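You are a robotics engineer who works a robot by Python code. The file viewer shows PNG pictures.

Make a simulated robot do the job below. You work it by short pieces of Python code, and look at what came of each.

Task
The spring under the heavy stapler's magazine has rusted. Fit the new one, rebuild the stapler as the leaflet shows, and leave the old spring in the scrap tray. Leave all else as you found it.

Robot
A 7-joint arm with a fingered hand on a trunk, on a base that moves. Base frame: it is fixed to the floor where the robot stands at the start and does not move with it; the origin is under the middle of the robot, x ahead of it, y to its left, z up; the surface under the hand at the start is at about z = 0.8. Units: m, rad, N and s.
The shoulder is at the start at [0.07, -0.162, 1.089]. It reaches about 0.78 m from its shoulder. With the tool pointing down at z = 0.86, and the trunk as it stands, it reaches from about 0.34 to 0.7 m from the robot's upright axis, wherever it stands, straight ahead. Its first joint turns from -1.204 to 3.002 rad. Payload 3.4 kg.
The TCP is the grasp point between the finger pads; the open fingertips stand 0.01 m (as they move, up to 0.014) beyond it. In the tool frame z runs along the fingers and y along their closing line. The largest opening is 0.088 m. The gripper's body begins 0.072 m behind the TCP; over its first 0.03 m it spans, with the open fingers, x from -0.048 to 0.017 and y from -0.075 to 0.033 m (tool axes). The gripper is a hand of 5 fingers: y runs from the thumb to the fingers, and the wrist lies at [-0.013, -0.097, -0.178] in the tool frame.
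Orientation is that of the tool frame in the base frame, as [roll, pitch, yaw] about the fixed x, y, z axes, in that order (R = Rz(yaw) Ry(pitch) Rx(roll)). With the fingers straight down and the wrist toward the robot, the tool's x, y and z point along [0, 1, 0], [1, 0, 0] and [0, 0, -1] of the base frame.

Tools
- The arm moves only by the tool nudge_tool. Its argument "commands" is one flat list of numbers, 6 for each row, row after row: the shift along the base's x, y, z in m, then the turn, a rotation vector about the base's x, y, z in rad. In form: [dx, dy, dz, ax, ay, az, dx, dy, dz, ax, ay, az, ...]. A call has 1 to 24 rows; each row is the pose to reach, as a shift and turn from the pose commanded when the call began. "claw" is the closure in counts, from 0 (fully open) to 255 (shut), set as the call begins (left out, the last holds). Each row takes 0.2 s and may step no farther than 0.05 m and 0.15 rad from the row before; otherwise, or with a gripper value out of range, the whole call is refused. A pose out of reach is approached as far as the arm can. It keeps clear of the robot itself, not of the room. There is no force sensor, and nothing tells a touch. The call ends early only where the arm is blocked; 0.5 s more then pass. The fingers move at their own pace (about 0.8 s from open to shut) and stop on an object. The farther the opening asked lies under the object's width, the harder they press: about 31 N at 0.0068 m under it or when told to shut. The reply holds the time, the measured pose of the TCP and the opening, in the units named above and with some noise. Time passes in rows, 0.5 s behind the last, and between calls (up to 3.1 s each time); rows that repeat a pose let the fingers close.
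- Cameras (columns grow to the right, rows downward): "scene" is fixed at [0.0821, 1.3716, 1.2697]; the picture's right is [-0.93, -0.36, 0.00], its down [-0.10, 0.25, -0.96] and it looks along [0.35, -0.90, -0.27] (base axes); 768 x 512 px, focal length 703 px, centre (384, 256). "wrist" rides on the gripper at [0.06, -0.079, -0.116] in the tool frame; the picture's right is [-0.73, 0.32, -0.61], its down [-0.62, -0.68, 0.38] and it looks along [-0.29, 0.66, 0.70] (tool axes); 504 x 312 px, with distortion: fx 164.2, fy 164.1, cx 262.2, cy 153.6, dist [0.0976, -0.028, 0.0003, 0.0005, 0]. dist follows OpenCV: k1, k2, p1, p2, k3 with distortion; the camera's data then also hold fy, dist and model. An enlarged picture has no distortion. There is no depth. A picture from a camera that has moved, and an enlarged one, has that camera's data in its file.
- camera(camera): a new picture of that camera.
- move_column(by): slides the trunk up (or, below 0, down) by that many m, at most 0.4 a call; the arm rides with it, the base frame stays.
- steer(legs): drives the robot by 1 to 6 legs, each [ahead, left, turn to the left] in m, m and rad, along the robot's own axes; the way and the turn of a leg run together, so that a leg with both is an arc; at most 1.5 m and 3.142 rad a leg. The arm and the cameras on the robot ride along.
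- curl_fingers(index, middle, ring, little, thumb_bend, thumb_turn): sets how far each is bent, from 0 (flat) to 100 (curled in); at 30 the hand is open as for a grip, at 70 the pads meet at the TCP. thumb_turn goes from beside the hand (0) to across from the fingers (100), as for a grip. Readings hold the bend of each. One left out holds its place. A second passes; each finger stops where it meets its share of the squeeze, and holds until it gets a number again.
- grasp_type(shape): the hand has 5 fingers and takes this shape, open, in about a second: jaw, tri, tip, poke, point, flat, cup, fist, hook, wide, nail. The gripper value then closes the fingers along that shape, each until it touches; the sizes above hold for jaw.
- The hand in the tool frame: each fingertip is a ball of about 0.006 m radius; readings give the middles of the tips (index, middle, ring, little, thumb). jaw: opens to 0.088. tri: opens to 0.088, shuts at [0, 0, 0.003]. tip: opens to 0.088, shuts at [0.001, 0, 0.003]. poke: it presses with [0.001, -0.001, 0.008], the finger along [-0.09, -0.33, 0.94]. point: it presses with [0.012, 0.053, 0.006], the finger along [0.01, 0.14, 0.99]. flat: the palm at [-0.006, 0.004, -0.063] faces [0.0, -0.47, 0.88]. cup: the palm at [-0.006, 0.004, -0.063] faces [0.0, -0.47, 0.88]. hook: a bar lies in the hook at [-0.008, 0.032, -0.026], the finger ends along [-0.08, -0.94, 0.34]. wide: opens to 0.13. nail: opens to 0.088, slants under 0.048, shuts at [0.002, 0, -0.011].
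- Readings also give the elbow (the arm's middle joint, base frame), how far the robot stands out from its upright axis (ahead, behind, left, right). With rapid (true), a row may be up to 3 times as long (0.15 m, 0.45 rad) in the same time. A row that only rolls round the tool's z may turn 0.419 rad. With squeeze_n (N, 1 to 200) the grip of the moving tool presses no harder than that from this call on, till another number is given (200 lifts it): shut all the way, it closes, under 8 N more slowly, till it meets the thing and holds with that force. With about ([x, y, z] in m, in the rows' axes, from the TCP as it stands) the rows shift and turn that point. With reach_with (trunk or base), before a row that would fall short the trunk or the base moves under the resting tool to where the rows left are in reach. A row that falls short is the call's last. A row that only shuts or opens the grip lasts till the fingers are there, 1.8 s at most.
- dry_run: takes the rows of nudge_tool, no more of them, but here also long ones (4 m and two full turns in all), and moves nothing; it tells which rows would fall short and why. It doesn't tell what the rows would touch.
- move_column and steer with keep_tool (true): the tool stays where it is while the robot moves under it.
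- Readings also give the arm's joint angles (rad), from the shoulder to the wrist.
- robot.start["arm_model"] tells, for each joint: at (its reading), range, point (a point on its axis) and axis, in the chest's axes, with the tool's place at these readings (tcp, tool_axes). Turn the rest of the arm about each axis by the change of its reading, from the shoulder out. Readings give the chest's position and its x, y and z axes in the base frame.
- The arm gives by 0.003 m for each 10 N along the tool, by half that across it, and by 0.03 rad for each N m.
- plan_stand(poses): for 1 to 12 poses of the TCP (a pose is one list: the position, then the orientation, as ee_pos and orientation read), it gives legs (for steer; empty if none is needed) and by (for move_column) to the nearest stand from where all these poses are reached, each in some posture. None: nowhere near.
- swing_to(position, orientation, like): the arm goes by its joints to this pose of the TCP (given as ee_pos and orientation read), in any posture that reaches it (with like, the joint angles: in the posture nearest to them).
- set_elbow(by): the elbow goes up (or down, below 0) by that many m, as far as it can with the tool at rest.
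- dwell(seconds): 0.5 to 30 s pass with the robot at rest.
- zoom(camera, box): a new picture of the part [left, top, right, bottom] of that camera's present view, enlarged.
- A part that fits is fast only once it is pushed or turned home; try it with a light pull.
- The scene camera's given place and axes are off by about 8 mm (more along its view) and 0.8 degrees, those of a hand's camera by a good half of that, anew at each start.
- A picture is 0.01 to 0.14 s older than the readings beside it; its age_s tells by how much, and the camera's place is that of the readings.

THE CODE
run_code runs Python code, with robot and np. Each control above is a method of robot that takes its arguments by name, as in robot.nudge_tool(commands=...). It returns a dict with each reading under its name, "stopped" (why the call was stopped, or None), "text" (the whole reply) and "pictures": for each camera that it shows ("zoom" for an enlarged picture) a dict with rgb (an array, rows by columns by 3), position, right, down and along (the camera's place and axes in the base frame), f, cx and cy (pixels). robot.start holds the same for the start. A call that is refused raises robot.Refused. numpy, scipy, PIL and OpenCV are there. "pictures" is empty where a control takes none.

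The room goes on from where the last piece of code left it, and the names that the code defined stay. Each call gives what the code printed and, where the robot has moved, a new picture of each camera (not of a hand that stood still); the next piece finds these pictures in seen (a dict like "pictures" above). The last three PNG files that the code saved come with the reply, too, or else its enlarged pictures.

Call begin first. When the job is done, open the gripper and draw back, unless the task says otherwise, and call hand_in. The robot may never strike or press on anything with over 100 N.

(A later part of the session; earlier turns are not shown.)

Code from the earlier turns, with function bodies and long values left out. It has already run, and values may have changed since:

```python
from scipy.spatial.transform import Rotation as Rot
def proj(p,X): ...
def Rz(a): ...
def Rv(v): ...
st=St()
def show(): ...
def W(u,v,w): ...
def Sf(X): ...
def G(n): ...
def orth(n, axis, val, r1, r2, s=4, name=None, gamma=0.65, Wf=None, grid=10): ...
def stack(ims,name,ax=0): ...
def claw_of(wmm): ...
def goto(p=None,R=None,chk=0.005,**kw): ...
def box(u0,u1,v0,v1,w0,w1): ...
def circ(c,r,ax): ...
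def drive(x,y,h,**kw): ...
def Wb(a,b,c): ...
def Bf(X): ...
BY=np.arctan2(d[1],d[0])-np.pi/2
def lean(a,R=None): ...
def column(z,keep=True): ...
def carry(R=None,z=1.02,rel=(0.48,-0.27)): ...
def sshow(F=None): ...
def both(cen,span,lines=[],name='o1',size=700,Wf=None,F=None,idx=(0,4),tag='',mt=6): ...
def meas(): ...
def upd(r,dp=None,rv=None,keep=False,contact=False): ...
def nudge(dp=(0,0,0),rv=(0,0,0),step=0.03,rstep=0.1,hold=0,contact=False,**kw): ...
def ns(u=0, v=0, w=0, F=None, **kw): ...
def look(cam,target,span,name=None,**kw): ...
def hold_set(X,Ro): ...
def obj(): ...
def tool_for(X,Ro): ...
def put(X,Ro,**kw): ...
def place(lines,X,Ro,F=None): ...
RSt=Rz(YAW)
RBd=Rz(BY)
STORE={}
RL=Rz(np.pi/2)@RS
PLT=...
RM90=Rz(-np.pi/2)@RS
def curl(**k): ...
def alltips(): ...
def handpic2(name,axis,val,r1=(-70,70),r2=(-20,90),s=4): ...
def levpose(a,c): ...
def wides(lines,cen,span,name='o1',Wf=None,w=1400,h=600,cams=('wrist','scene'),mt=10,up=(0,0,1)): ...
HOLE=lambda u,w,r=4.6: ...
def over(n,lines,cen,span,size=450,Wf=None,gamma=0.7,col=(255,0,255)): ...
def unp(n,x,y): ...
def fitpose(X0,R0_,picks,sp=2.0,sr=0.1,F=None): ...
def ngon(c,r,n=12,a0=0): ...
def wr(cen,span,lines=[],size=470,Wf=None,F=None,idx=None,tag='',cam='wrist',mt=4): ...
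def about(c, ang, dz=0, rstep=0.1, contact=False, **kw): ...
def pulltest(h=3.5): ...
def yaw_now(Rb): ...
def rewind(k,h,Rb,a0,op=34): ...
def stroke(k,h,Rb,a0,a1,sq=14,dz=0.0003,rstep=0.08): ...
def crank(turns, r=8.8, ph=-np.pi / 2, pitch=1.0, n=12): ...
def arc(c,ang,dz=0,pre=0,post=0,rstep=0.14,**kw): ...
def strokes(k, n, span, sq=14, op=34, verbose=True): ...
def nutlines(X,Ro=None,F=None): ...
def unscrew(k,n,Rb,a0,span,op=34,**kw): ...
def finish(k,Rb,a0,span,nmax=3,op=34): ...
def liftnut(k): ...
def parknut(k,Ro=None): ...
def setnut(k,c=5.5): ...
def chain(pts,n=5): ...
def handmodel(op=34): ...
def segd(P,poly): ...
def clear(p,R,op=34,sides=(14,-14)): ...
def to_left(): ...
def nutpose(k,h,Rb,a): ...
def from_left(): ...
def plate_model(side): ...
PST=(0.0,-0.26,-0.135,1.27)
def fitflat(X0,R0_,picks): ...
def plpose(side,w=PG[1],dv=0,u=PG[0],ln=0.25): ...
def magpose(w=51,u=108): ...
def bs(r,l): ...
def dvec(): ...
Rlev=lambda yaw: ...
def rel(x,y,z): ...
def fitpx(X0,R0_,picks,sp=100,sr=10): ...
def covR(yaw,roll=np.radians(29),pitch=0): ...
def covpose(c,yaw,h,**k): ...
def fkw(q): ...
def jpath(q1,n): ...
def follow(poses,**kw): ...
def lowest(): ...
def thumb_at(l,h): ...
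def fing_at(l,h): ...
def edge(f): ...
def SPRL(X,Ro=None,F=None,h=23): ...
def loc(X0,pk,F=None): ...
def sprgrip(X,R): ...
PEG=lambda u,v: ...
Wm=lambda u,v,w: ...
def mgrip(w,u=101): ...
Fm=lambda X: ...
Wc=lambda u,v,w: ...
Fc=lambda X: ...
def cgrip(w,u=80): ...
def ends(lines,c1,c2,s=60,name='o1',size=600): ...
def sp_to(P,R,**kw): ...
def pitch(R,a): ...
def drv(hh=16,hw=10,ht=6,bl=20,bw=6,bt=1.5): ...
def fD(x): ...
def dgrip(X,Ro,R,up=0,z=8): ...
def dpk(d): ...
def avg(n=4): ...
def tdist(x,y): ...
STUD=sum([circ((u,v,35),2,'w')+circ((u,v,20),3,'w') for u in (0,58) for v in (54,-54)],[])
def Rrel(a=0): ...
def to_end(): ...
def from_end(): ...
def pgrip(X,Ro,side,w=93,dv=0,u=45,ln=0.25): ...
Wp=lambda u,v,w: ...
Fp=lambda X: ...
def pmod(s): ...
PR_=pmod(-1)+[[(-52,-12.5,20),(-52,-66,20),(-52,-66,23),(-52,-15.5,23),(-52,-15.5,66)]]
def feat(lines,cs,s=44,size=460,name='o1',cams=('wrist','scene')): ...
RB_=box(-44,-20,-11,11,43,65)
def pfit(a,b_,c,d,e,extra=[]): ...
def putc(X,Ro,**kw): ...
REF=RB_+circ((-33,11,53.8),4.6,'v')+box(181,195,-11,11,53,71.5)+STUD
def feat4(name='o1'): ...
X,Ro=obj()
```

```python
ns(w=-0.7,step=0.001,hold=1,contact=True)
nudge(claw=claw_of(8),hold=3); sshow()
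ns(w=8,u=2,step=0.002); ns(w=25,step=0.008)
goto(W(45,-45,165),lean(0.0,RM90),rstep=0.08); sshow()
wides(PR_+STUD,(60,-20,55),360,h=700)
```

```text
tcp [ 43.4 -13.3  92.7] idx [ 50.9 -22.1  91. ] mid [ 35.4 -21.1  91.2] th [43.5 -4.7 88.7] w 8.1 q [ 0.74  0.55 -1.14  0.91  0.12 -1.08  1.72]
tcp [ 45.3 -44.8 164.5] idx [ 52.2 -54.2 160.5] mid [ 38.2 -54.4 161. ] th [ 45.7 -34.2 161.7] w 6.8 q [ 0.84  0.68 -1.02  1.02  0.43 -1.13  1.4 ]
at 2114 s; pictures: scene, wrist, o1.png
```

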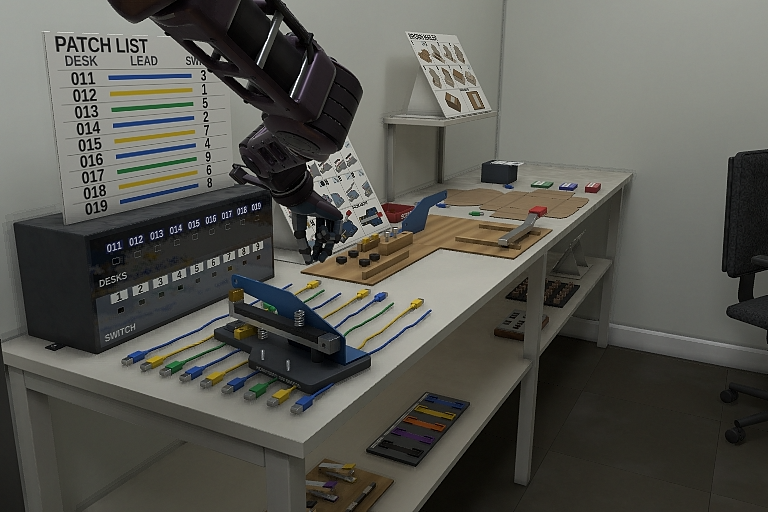

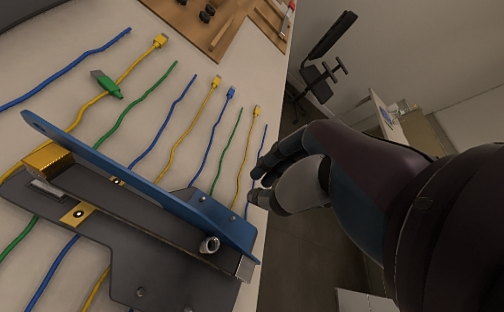

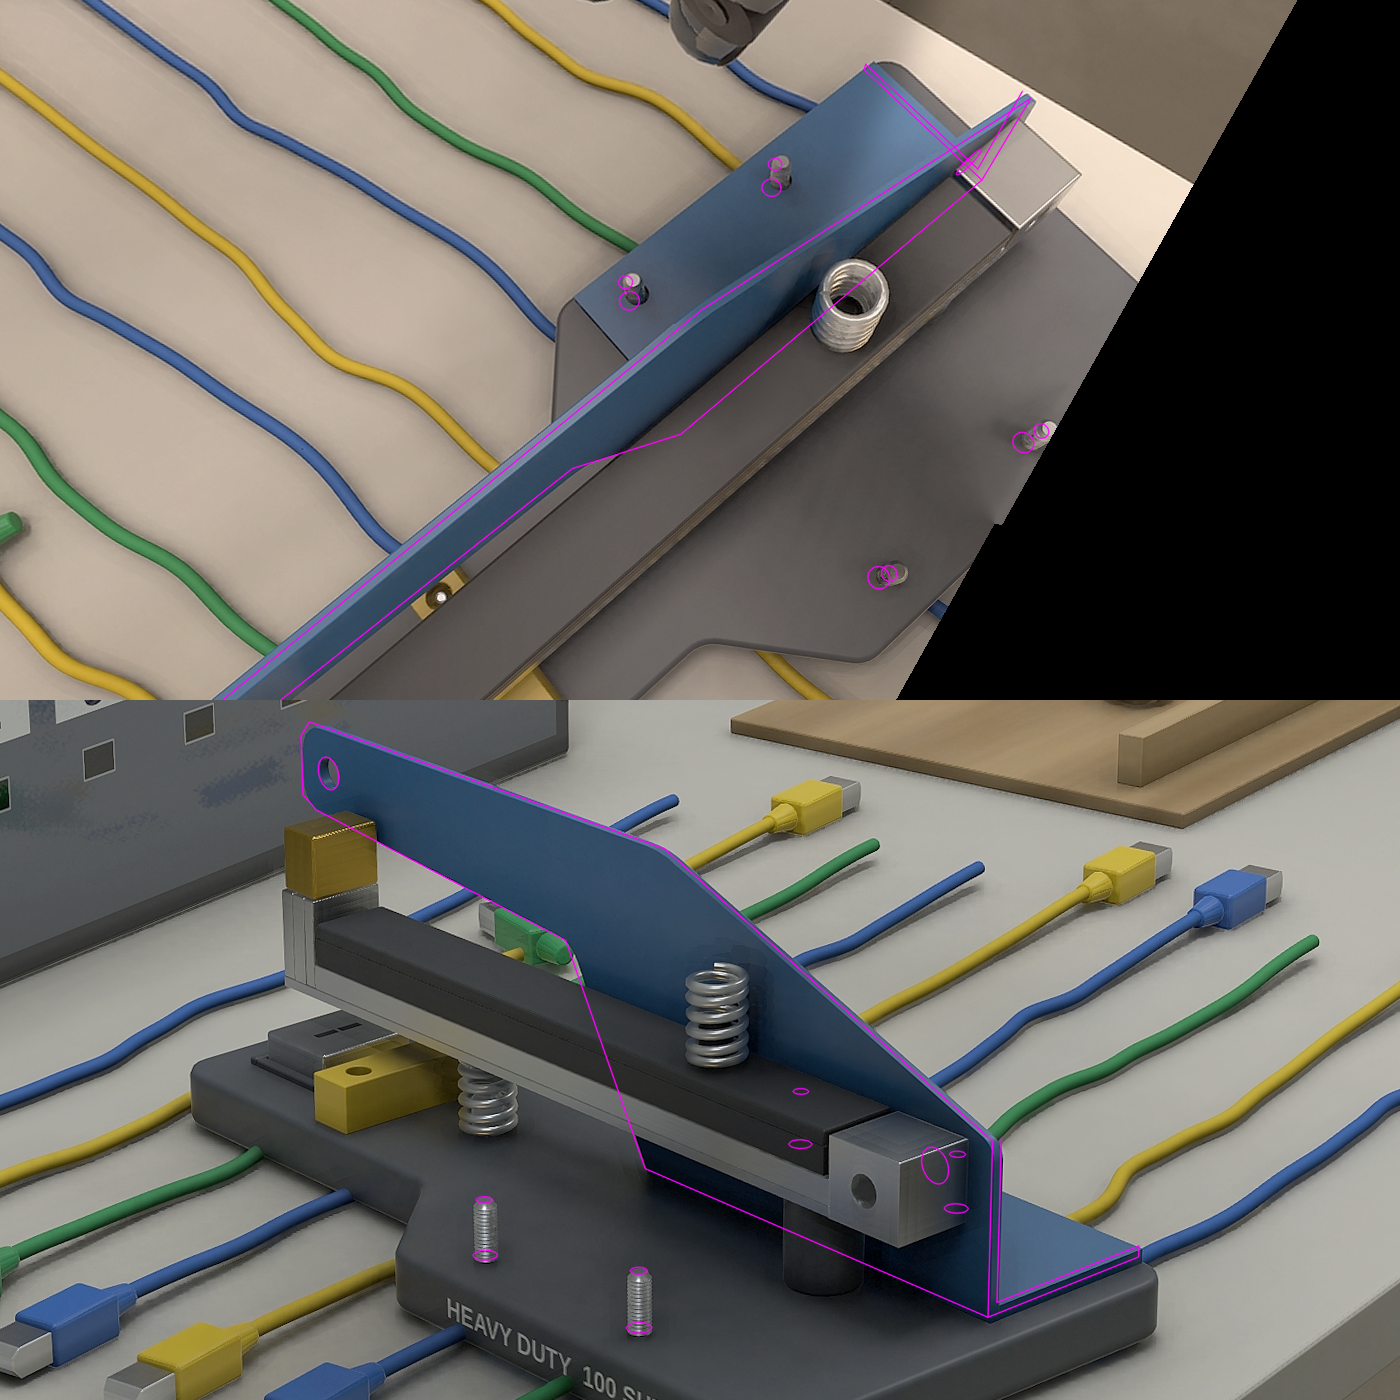

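```python
goto(W(45,-10,185)); carry(Rrel(-0.1),z=1.02)
from_end(); drive(*PST[:3]); column(1.28); show()
for w in (91.5,93,94.5):
    for ln in (0.18,0.25): print(w,ln,clear(*plpose(1,w,0,45,ln),op=0,sides=(-14,)),clear(*plpose(1,w,0,45,ln),op=8,sides=(-14,)))
Xp,Rp_=STORE['plL']['rest']; Xp=Xp+np.array([0,0,0.0015])
nudge(claw=claw_of(14))
goto(*pgrip(Xp,Rp_,1,160)); goto(*pgrip(Xp,Rp_,1,118),hold=1); sshow(Fp)
PL_=pmod(1)+[[(-52,12.5,20),(-52,66,20),(-52,66,23),(-52,15.5,23),(-52,15.5,66)]]
wides(PL_,(75,14,70),380,Wf=Wp,h=600)
```

```text
t 2130.2 p [ 0.4343 -0.5934  1.0217] rpy [3.139, -0.002, 1.33] w 0.0068 q [ 0.878  1.201 -1.042  2.091  0.759 -1.204  1.03 ] base [-0.0059, -0.2618, -0.141] chest z 1.2813
91.5 0.18 (3.1, (np.float64(0.0), np.float64(-14.0), np.float64(-18.0))) (-0.4, (np.float64(0.0), np.float64(-18.0), np.float64(-18.0)))
91.5 0.25 (1.5, (np.float64(0.0), np.float64(-14.0), np.float64(-18.0))) (-2.2, (np.float64(0.0), np.float64(-18.0), np.float64(-18.0)))
93 0.18 (3.9, (np.float64(0.0), np.float64(-14.0), np.float64(-18.0))) (0.7, (np.float64(0.0), np.float64(-18.0), np.float64(-18.0)))
93 0.25 (2.3, (np.float64(0.0), np.float64(-14.0), np.float64(-18.0))) (-1.1, (np.float64(0.0), np.float64(-18.0), np.float64(-18.0)))
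94.5 0.18 (4.9, (np.float64(0.0), np.float64(-14.0), np.float64(-18.0))) (1.6, (np.float64(0.0), np.float64(-16.0), np.float64(-13.0)))
94.5 0.25 (3.2, (np.float64(0.0), np.float64(-14.0), np.float64(-18.0))) (0.0, (np.float64(0.0), np.float64(-18.0), np.float64(-18.0)))
tcp [ 45.   14.4 120.2] idx [ 37.7  26.7 120. ] mid [ 52.5  27.4 120.5] th [ 44.5   1.5 114.4] w 12.2 q [ 0.91  0.35 -1.17  1.15  0.18 -0.87  1.09]
at 2134 s; pictures: scene, wrist, o1.png
```

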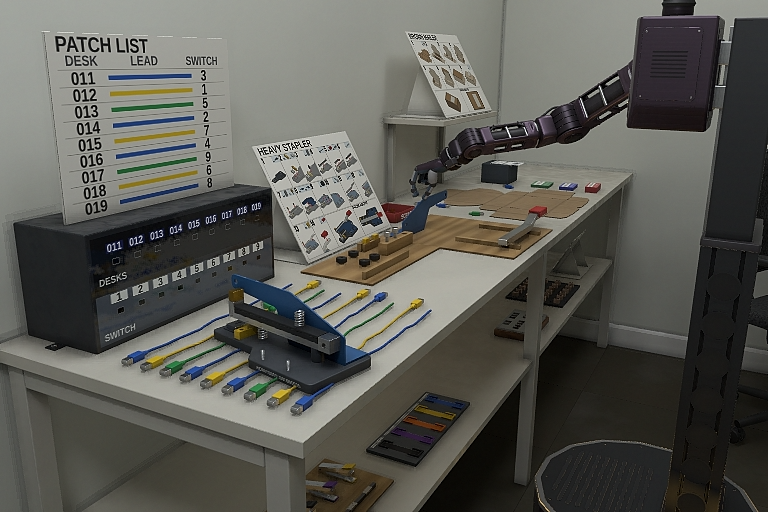

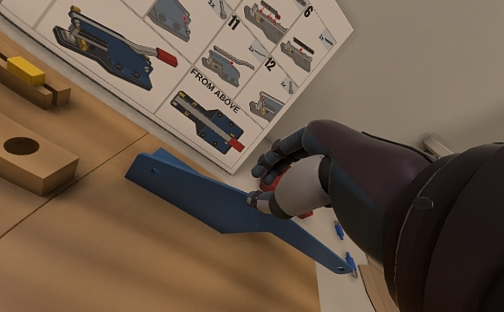

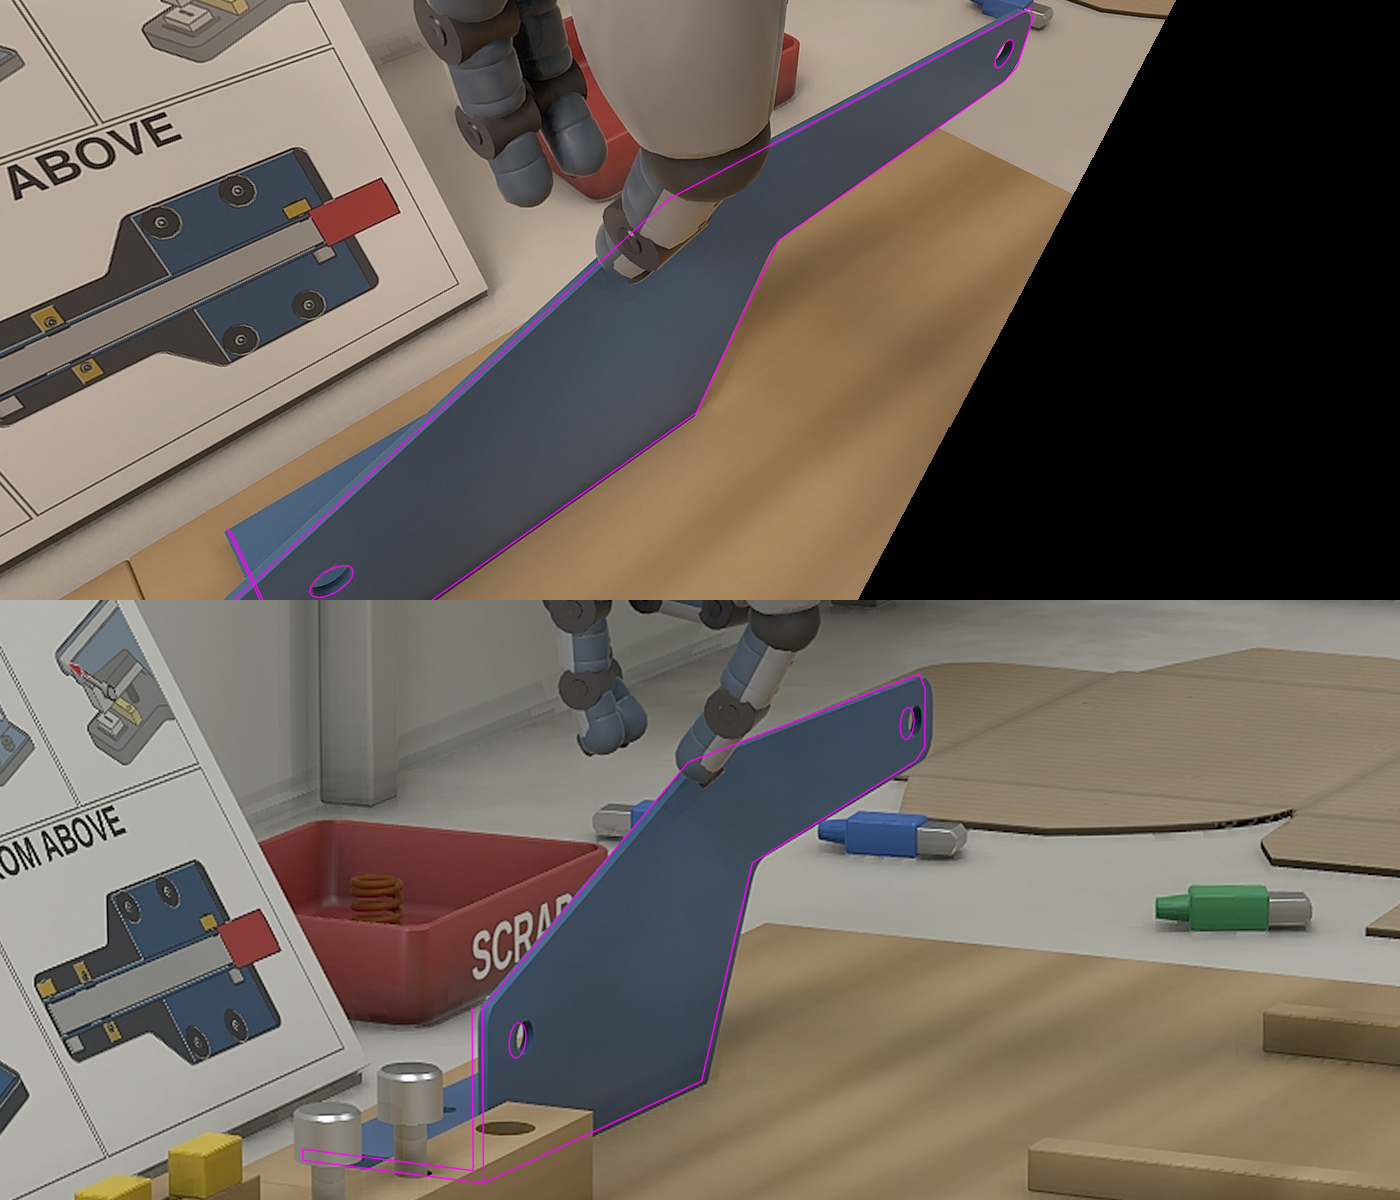

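```python
goto(*pgrip(Xp,Rp_,1,106,u=45.5,ln=0.23),step=0.008); goto(*pgrip(Xp,Rp_,1,92.7,u=45.5,ln=0.23),step=0.004,hold=2); sshow(Fp); print((st.dev@Rp_*1000).round(1))
both((46,14,92),80,PL_,Wf=Wp,F=Fp,idx=(0,1,4),name='o2')
nudge(claw=claw_of(7),hold=2); nudge(claw=255,squeeze_n=26,hold=4); sshow(Fp); alltips()
hold_set(Xp,Rp_)
nudge((0,0,0.006),step=0.002); nudge((0,0,0.02),step=0.007,hold=2); alltips()
X,Ro=obj()
wides(place(PL_,X,Ro,Fp),(60,14,85),400,Wf=Wp,h=700)
```

```text
tcp [45.7 14.  95.3] idx [38.4 26.3 94.9] mid [53.2 27.  95.4] th [45.2  1.  89.7] w 12.2 q [ 0.89  0.31 -1.17  1.06  0.17 -0.8   1.08]
[0.6 0.9 1.1]
tcp [45.7 14.  95.3] idx [38.6 20.6 92.8] mid [52.6 21.7 95.3] th [44.5 10.5 94.5] w 4.1 q [ 0.89  0.31 -1.17  1.06  0.17 -0.8   1.08]
[[7.1, 5.9, 4.0], [-6.9, 7.5, 1.8], [-21.6, -3.7, -54.3], [-31.1, -4.2, -58.7], [1.2, -3.5, 0.0]] [70.0, 70.0, 100.0, 100.0, 69.0, 100.0]
[[6.1, 7.3, 3.1], [-8.2, 6.5, 1.9], [-21.6, -3.7, -54.3], [-31.1, -4.2, -58.7], [1.2, -3.5, 0.0]] [70.0, 70.0, 100.0, 100.0, 70.0, 100.0]
at 2141 s; pictures: scene, wrist, o2.png, o1.png
```

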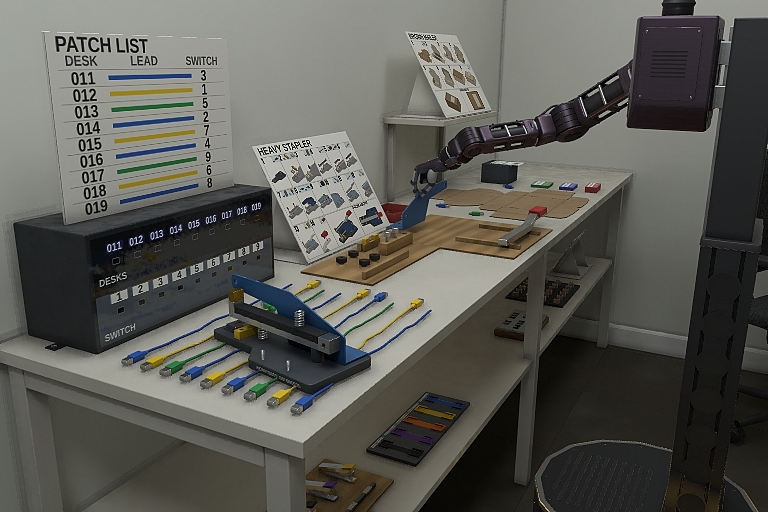

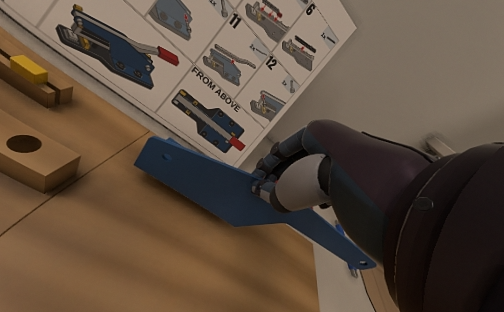

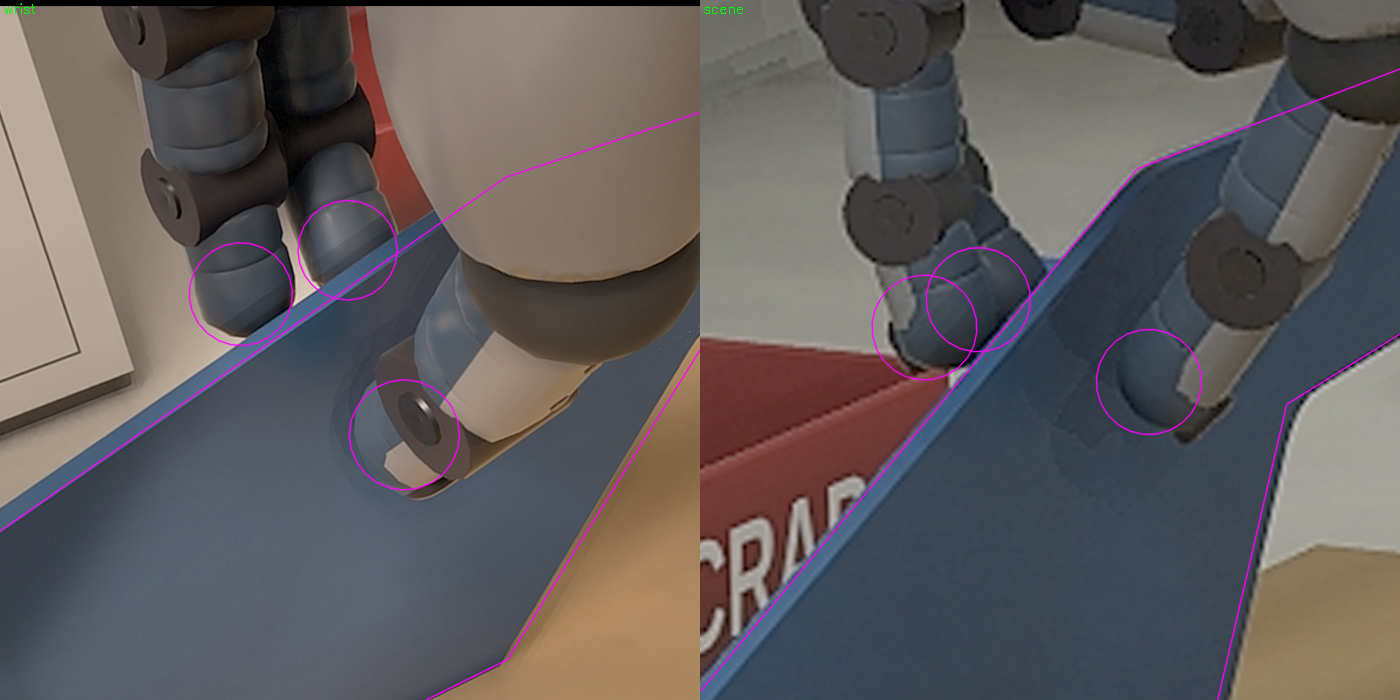

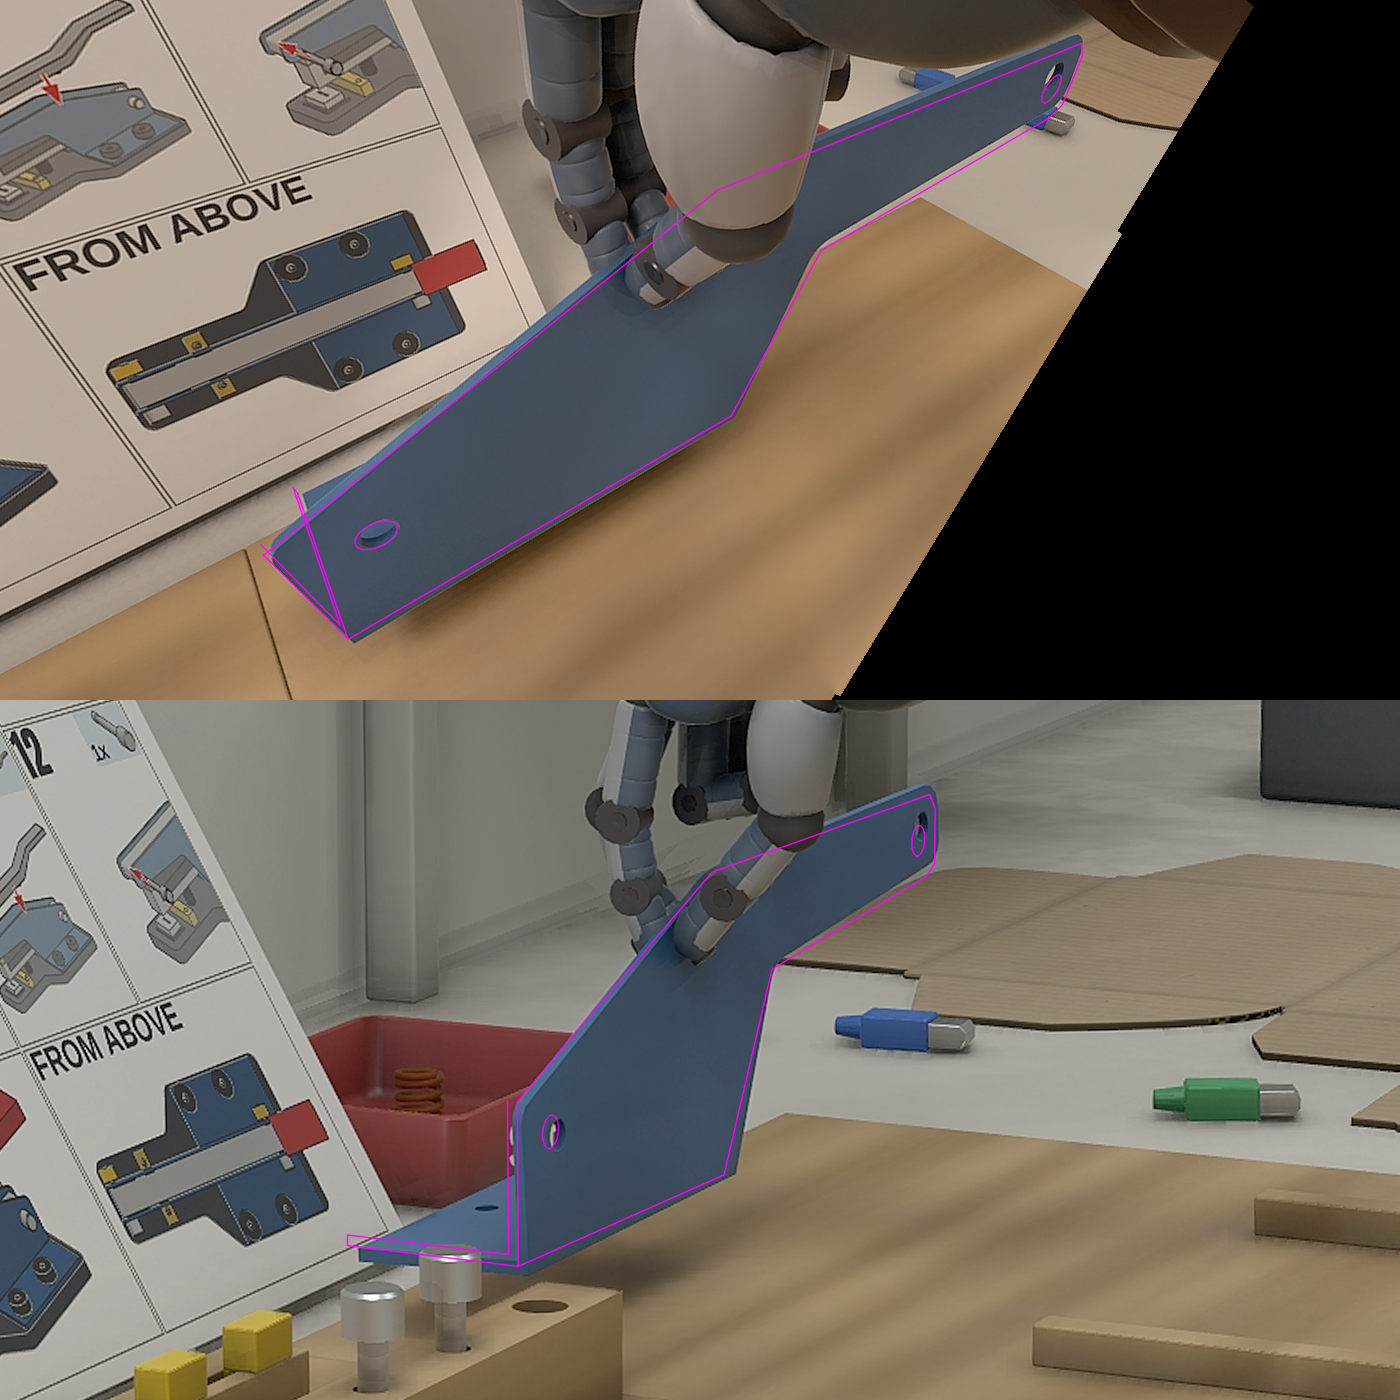

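```python
goto(np.r_[st.p[:2],0.95],step=0.02); goto(rel(0.52,-0.2,1.025),step=0.025)
X,Ro=obj(); put(X,Rz(0.6)@Ro,rstep=0.08)
column(1.31)
drive(0.11,0.62,-0.12); show()
put(W(0,16,125),RSt,step=0.025,rstep=0.08); sshow()
put(W(0,14,32),RSt,step=0.018,hold=2); sshow()
X,Ro=obj()
def pmo(s): 
    return [[(x,s*15.5,z) for x,_,z in PLT[0]]+[(73,s*15.5,23),(-52,s*15.5,23)]]+circ((204,s*15.5,97),4.6,'v')+circ((-33,s*15.5,53.8),4.6,'v')
PL2=pmo(1)+[[(-52,15.5,23),(-52,66,23),(73,66,23),(73,15.5,23)],[(-52,66,19.3),(73,66,19.3)]]+circ((0,54,23),3.5,'w')+circ((58,54,23),3.5,'w')+circ((204,12.5,97),4.6,'v')+circ((-33,12.5,53.8),4.6,'v')
wides(place(PL2,X,Ro)+STUD,(75,25,85),420,h=700)
```

```text
t 2152.5 p [0.6223 0.377  1.0256] rpy [2.905, -0.002, 2.035] w 0.0 q [ 0.976  1.059 -1.239  1.805  1.044 -0.579  0.267] base [0.1083, 0.6202, -0.108] chest z 1.3087
tcp [ 44.8  33.  221.8] idx [ 39.6  30.7 221.4] mid [ 53.   24.4 225.1] th [ 29.6  46.4 232.7] w 0.0 q [ 1.01  0.9  -1.24  1.7   1.84 -0.8  -0.85]
tcp [ 45.3  27.3 127. ] idx [ 40.1  24.9 126.6] mid [ 53.5  18.6 130.3] th [ 30.1  40.6 137.9] w 0.0 q [ 0.83  0.8  -1.24  1.48  1.89 -0.73 -1.13]
at 2157 s; pictures: scene, wrist, o1.png
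```

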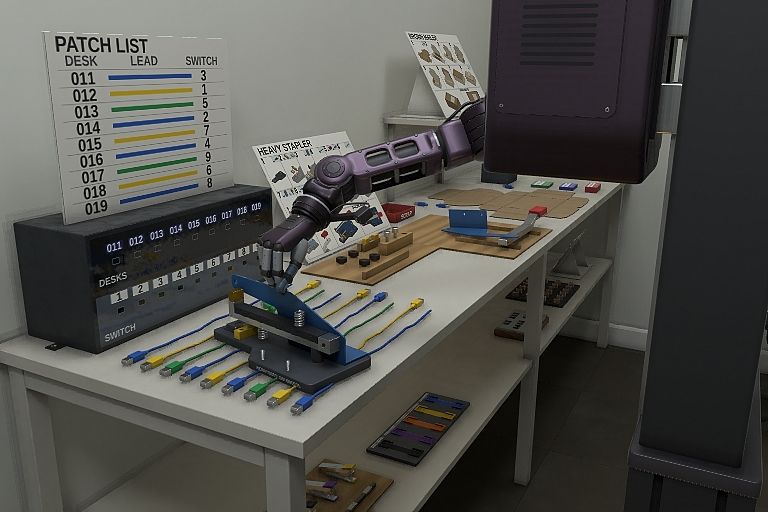

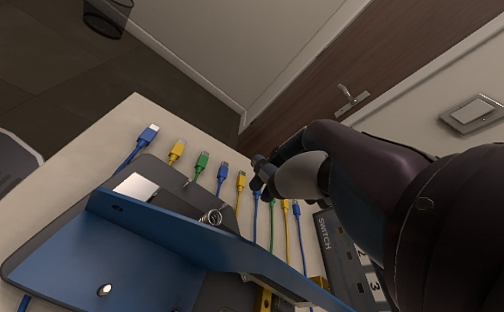

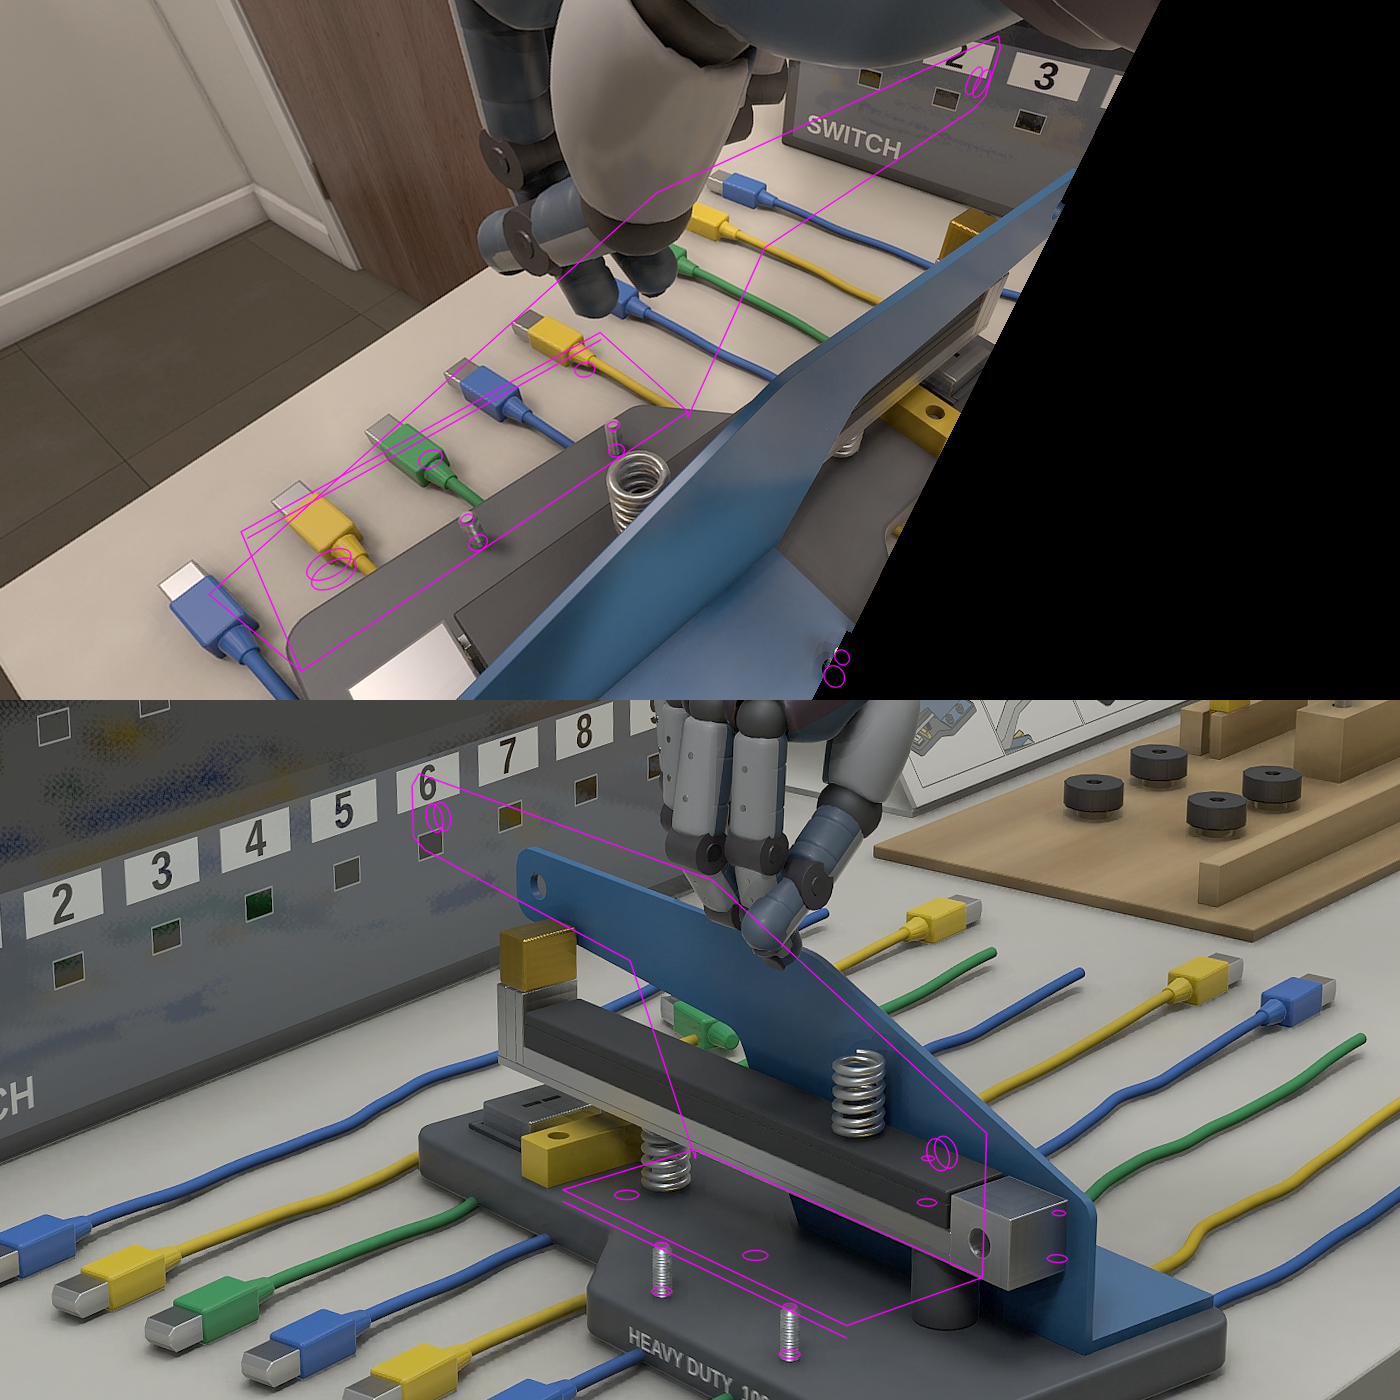

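```python
ns(w=40,step=0.02); nudge(claw=claw_of(30),hold=3); alltips()
goto(W(45,10,200),RL)
wides([],(-130,-290,25),480,Wf=Wb,h=600,cams=('scene',))
carry(Rrel(0.3),z=1.03); drive(-0.02,-0.2,-0.135); column(1.27)
goto(Wb(-130,-300,190),Rrel(0.3),hold=1); show()
V=look('wrist',Wb(-130,-290,15),0.5,'FP1',w=1200,h=1000,maxt=12,savef=False)
orth('FP1','w',10,(-320,60),(-480,-100),s=3,Wf=Wb,grid=20,name='o2');
```

```text
[[6.9, 20.9, 3.1], [-7.5, 20.9, 2.7], [-21.0, -6.0, -47.1], [-29.4, -7.2, -52.4], [-0.3, -22.7, 1.8]] [56.0, 56.0, 95.0, 96.0, 56.0, 100.0]
t 2171.2 p [ 0.4749 -0.4703  0.9897] rpy [3.141, 0.001, 1.747] w 0.0303 q [ 1.077  1.011 -1.276  1.866  0.915 -0.976  0.642] base [-0.0237, -0.2076, -0.129] chest z 1.2706
at 2171 s; pictures: scene, wrist, o1.png, o2.png
```

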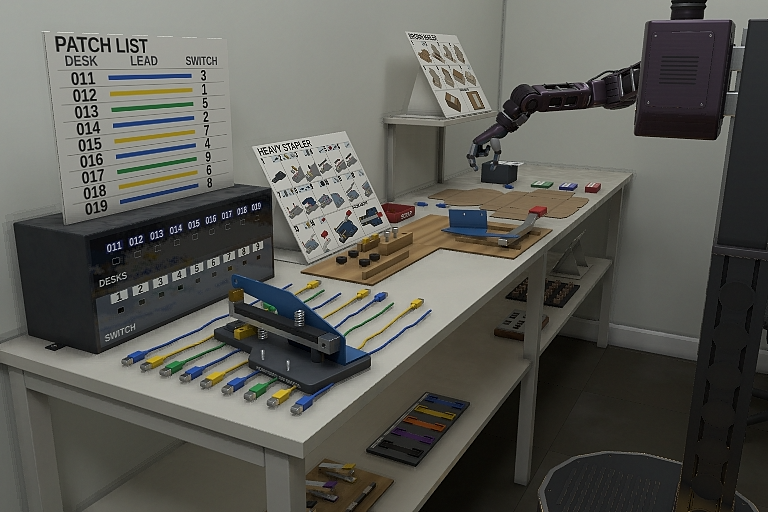

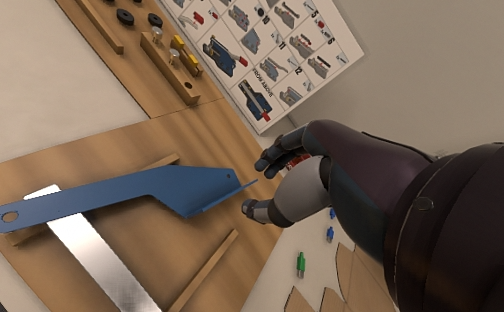

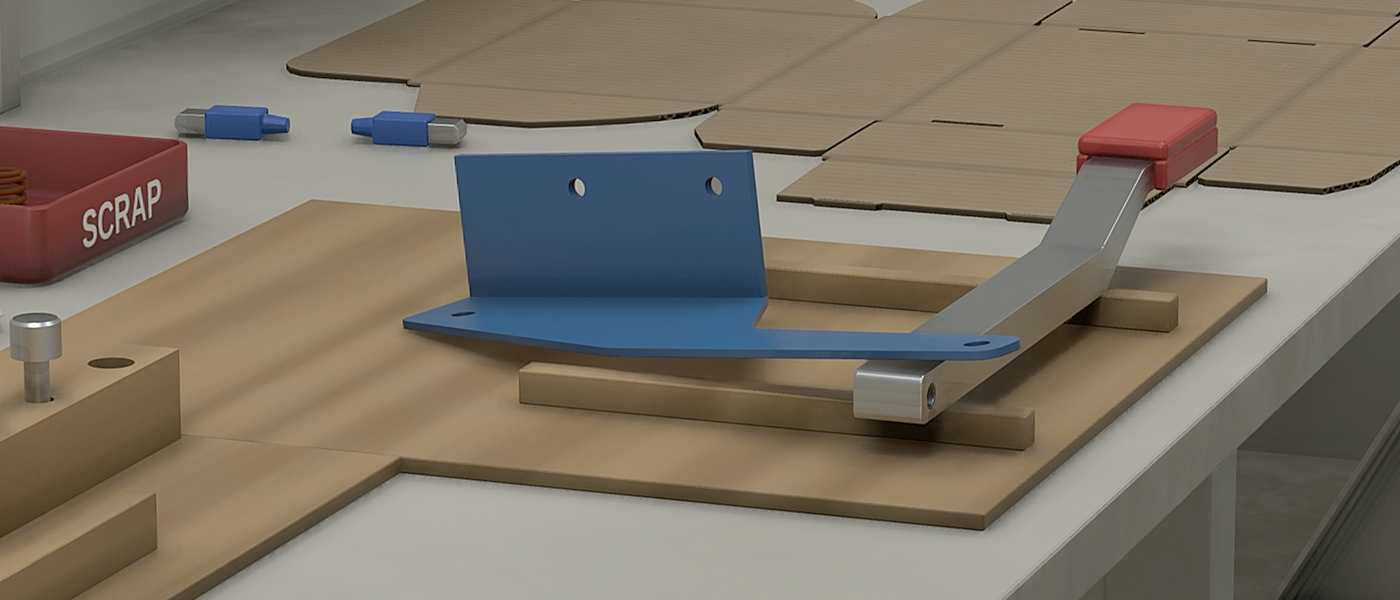

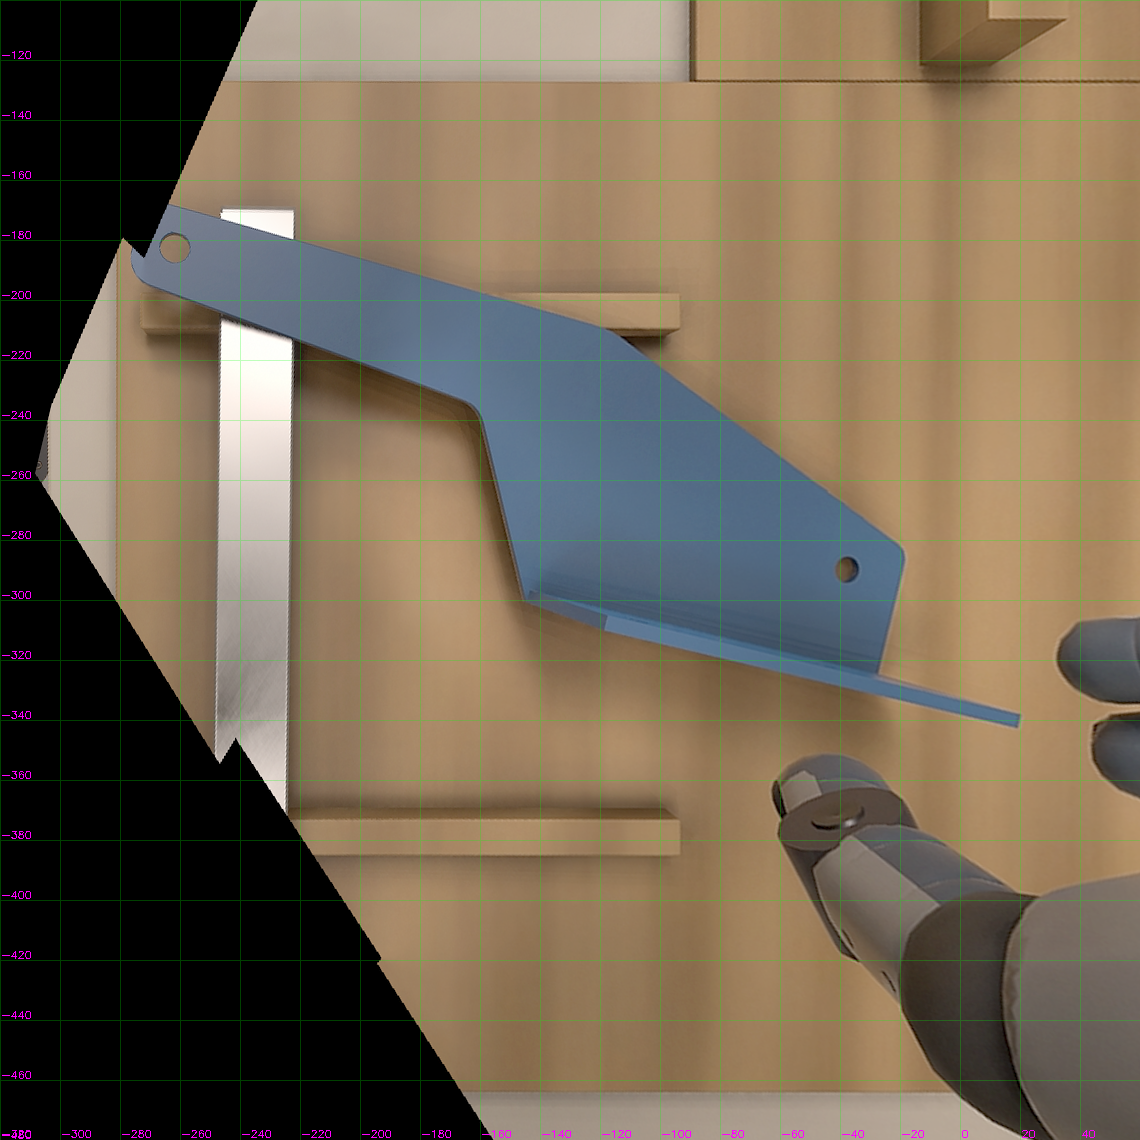

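```python
def opx(n,px,py,r1,r2,s,c,Wf=Wb): return tuple(proj(G(n),Wf(r1[0]+px/s,r2[1]-py/s,c))[0])
o_=lambda x,y: opx('FP1',x,y,(-320,60),(-480,-100),3,10)
sp_=lambda x,y: (x-7,y)
pk=[((204,15.5,97),'FP1',o_(175,248)),((-33,15.5,53.8),'FP1',o_(847,569)),((-52,66,21.3),'FP1',o_(1020,721)),((73,66,21.3),'FP1',o_(605,623)),((73,12.5,19.5),'FP1',o_(523,600)),
 ((204,15.5,97),'sceneW',sp_(975,343)),((-33,15.5,53.8),'sceneW',sp_(463,314)),((-52,66,23),'sceneW',sp_(455,156)),((73,66,23),'sceneW',sp_(752,151)),((0,54,23),'sceneW',sp_(577,187)),((58,54,23),'sceneW',sp_(714,186))]
Rl0=Rz(BY+np.radians(167))@Rv(np.array([np.pi/2,0,0])); print((RBd.T@Rl0).round(2))
Xl,Rl=fitpx(Wb(-70,-330,5),Rl0,pk)
print(Bf(Xl).round(1)); print((RBd.T@Rl).round(3))
for m in [(-52,12.5,20),(73,12.5,20),(-52,12.5,66),(20,12.5,92),(45,12.5,101),(65,12.5,109),(110,12.5,109),(175,12.5,109),(175,12.5,82),(45,66,21)]: print(m,Bf(Xl+Rl@np.array(m)/1000).round(1))
stack([over('FP1',place(PL2,Xl,Rl,Bf),(-130,-270,20),330,700,Wf=Wb),over('sceneW',place(PL2,Xl,Rl,Bf),(-130,-270,20),330,700,Wf=Wb)],'o1',1)
upd(robot.grasp_type(shape='hook'),keep=True); alltips()
H1=wr(tuple(Bf(st.p+st.R@np.array([0,0.015,-0.03]))),130,[],size=700,Wf=Wb,F=Bf,idx=(0,1,2,3,4),cam='scene',mt=6); H2=wr(tuple(Bf(st.p+st.R@np.array([0,0.015,-0.03]))),130,[],size=700,Wf=Wb,F=Bf,idx=(0,1,2,3,4),mt=6); stack([H2,H1],'o2',1)
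```

```text
[[-0.97 -0.    0.22]
 [ 0.22 -0.    0.97]
 [ 0.    1.    0.  ]]
res [ 0.3 -0.4  0.2 -0.4 -0.2  0.7 -0.1  0.3 -0.1  0.5  0.1 -0.5 -0.1 -0.4 -0.  -0.2 -0.8 -0.2  0.1 -0.   0.1 -0.2]
[ -85.7 -333.8    2. ]
[[-0.964  0.126  0.236]
 [ 0.234 -0.033  0.972]
 [ 0.13   0.992  0.003]]
(-52, 12.5, 20) [ -29.3 -326.9    7.7]
(73, 12.5, 20) [-149.7 -297.7   23.9]
(-52, 12.5, 66) [ -18.4 -282.2    7.8]
(20, 12.5, 92) [ -81.7 -240.1   17.2]
(45, 12.5, 101) [-103.7 -225.6   20.5]
(65, 12.5, 109) [-121.  -213.1   23.1]
(110, 12.5, 109) [-164.4 -202.6   28.9]
(175, 12.5, 109) [-227.  -187.4   37.4]
(175, 12.5, 82) [-233.4 -213.7   37.3]
(45, 66, 21) [-115.8 -305.1   73.3]
[[7.2, 27.8, -13.7], [-8.0, 31.2, -8.3], [-23.8, 27.8, -11.6], [-39.8, 21.4, -24.6], [40.2, 43.1, -35.1]] [59.0, 52.0, 55.0, 63.0, 23.0, 13.0]
at 2173 s; pictures: scene, wrist, o1.png, o2.png
```

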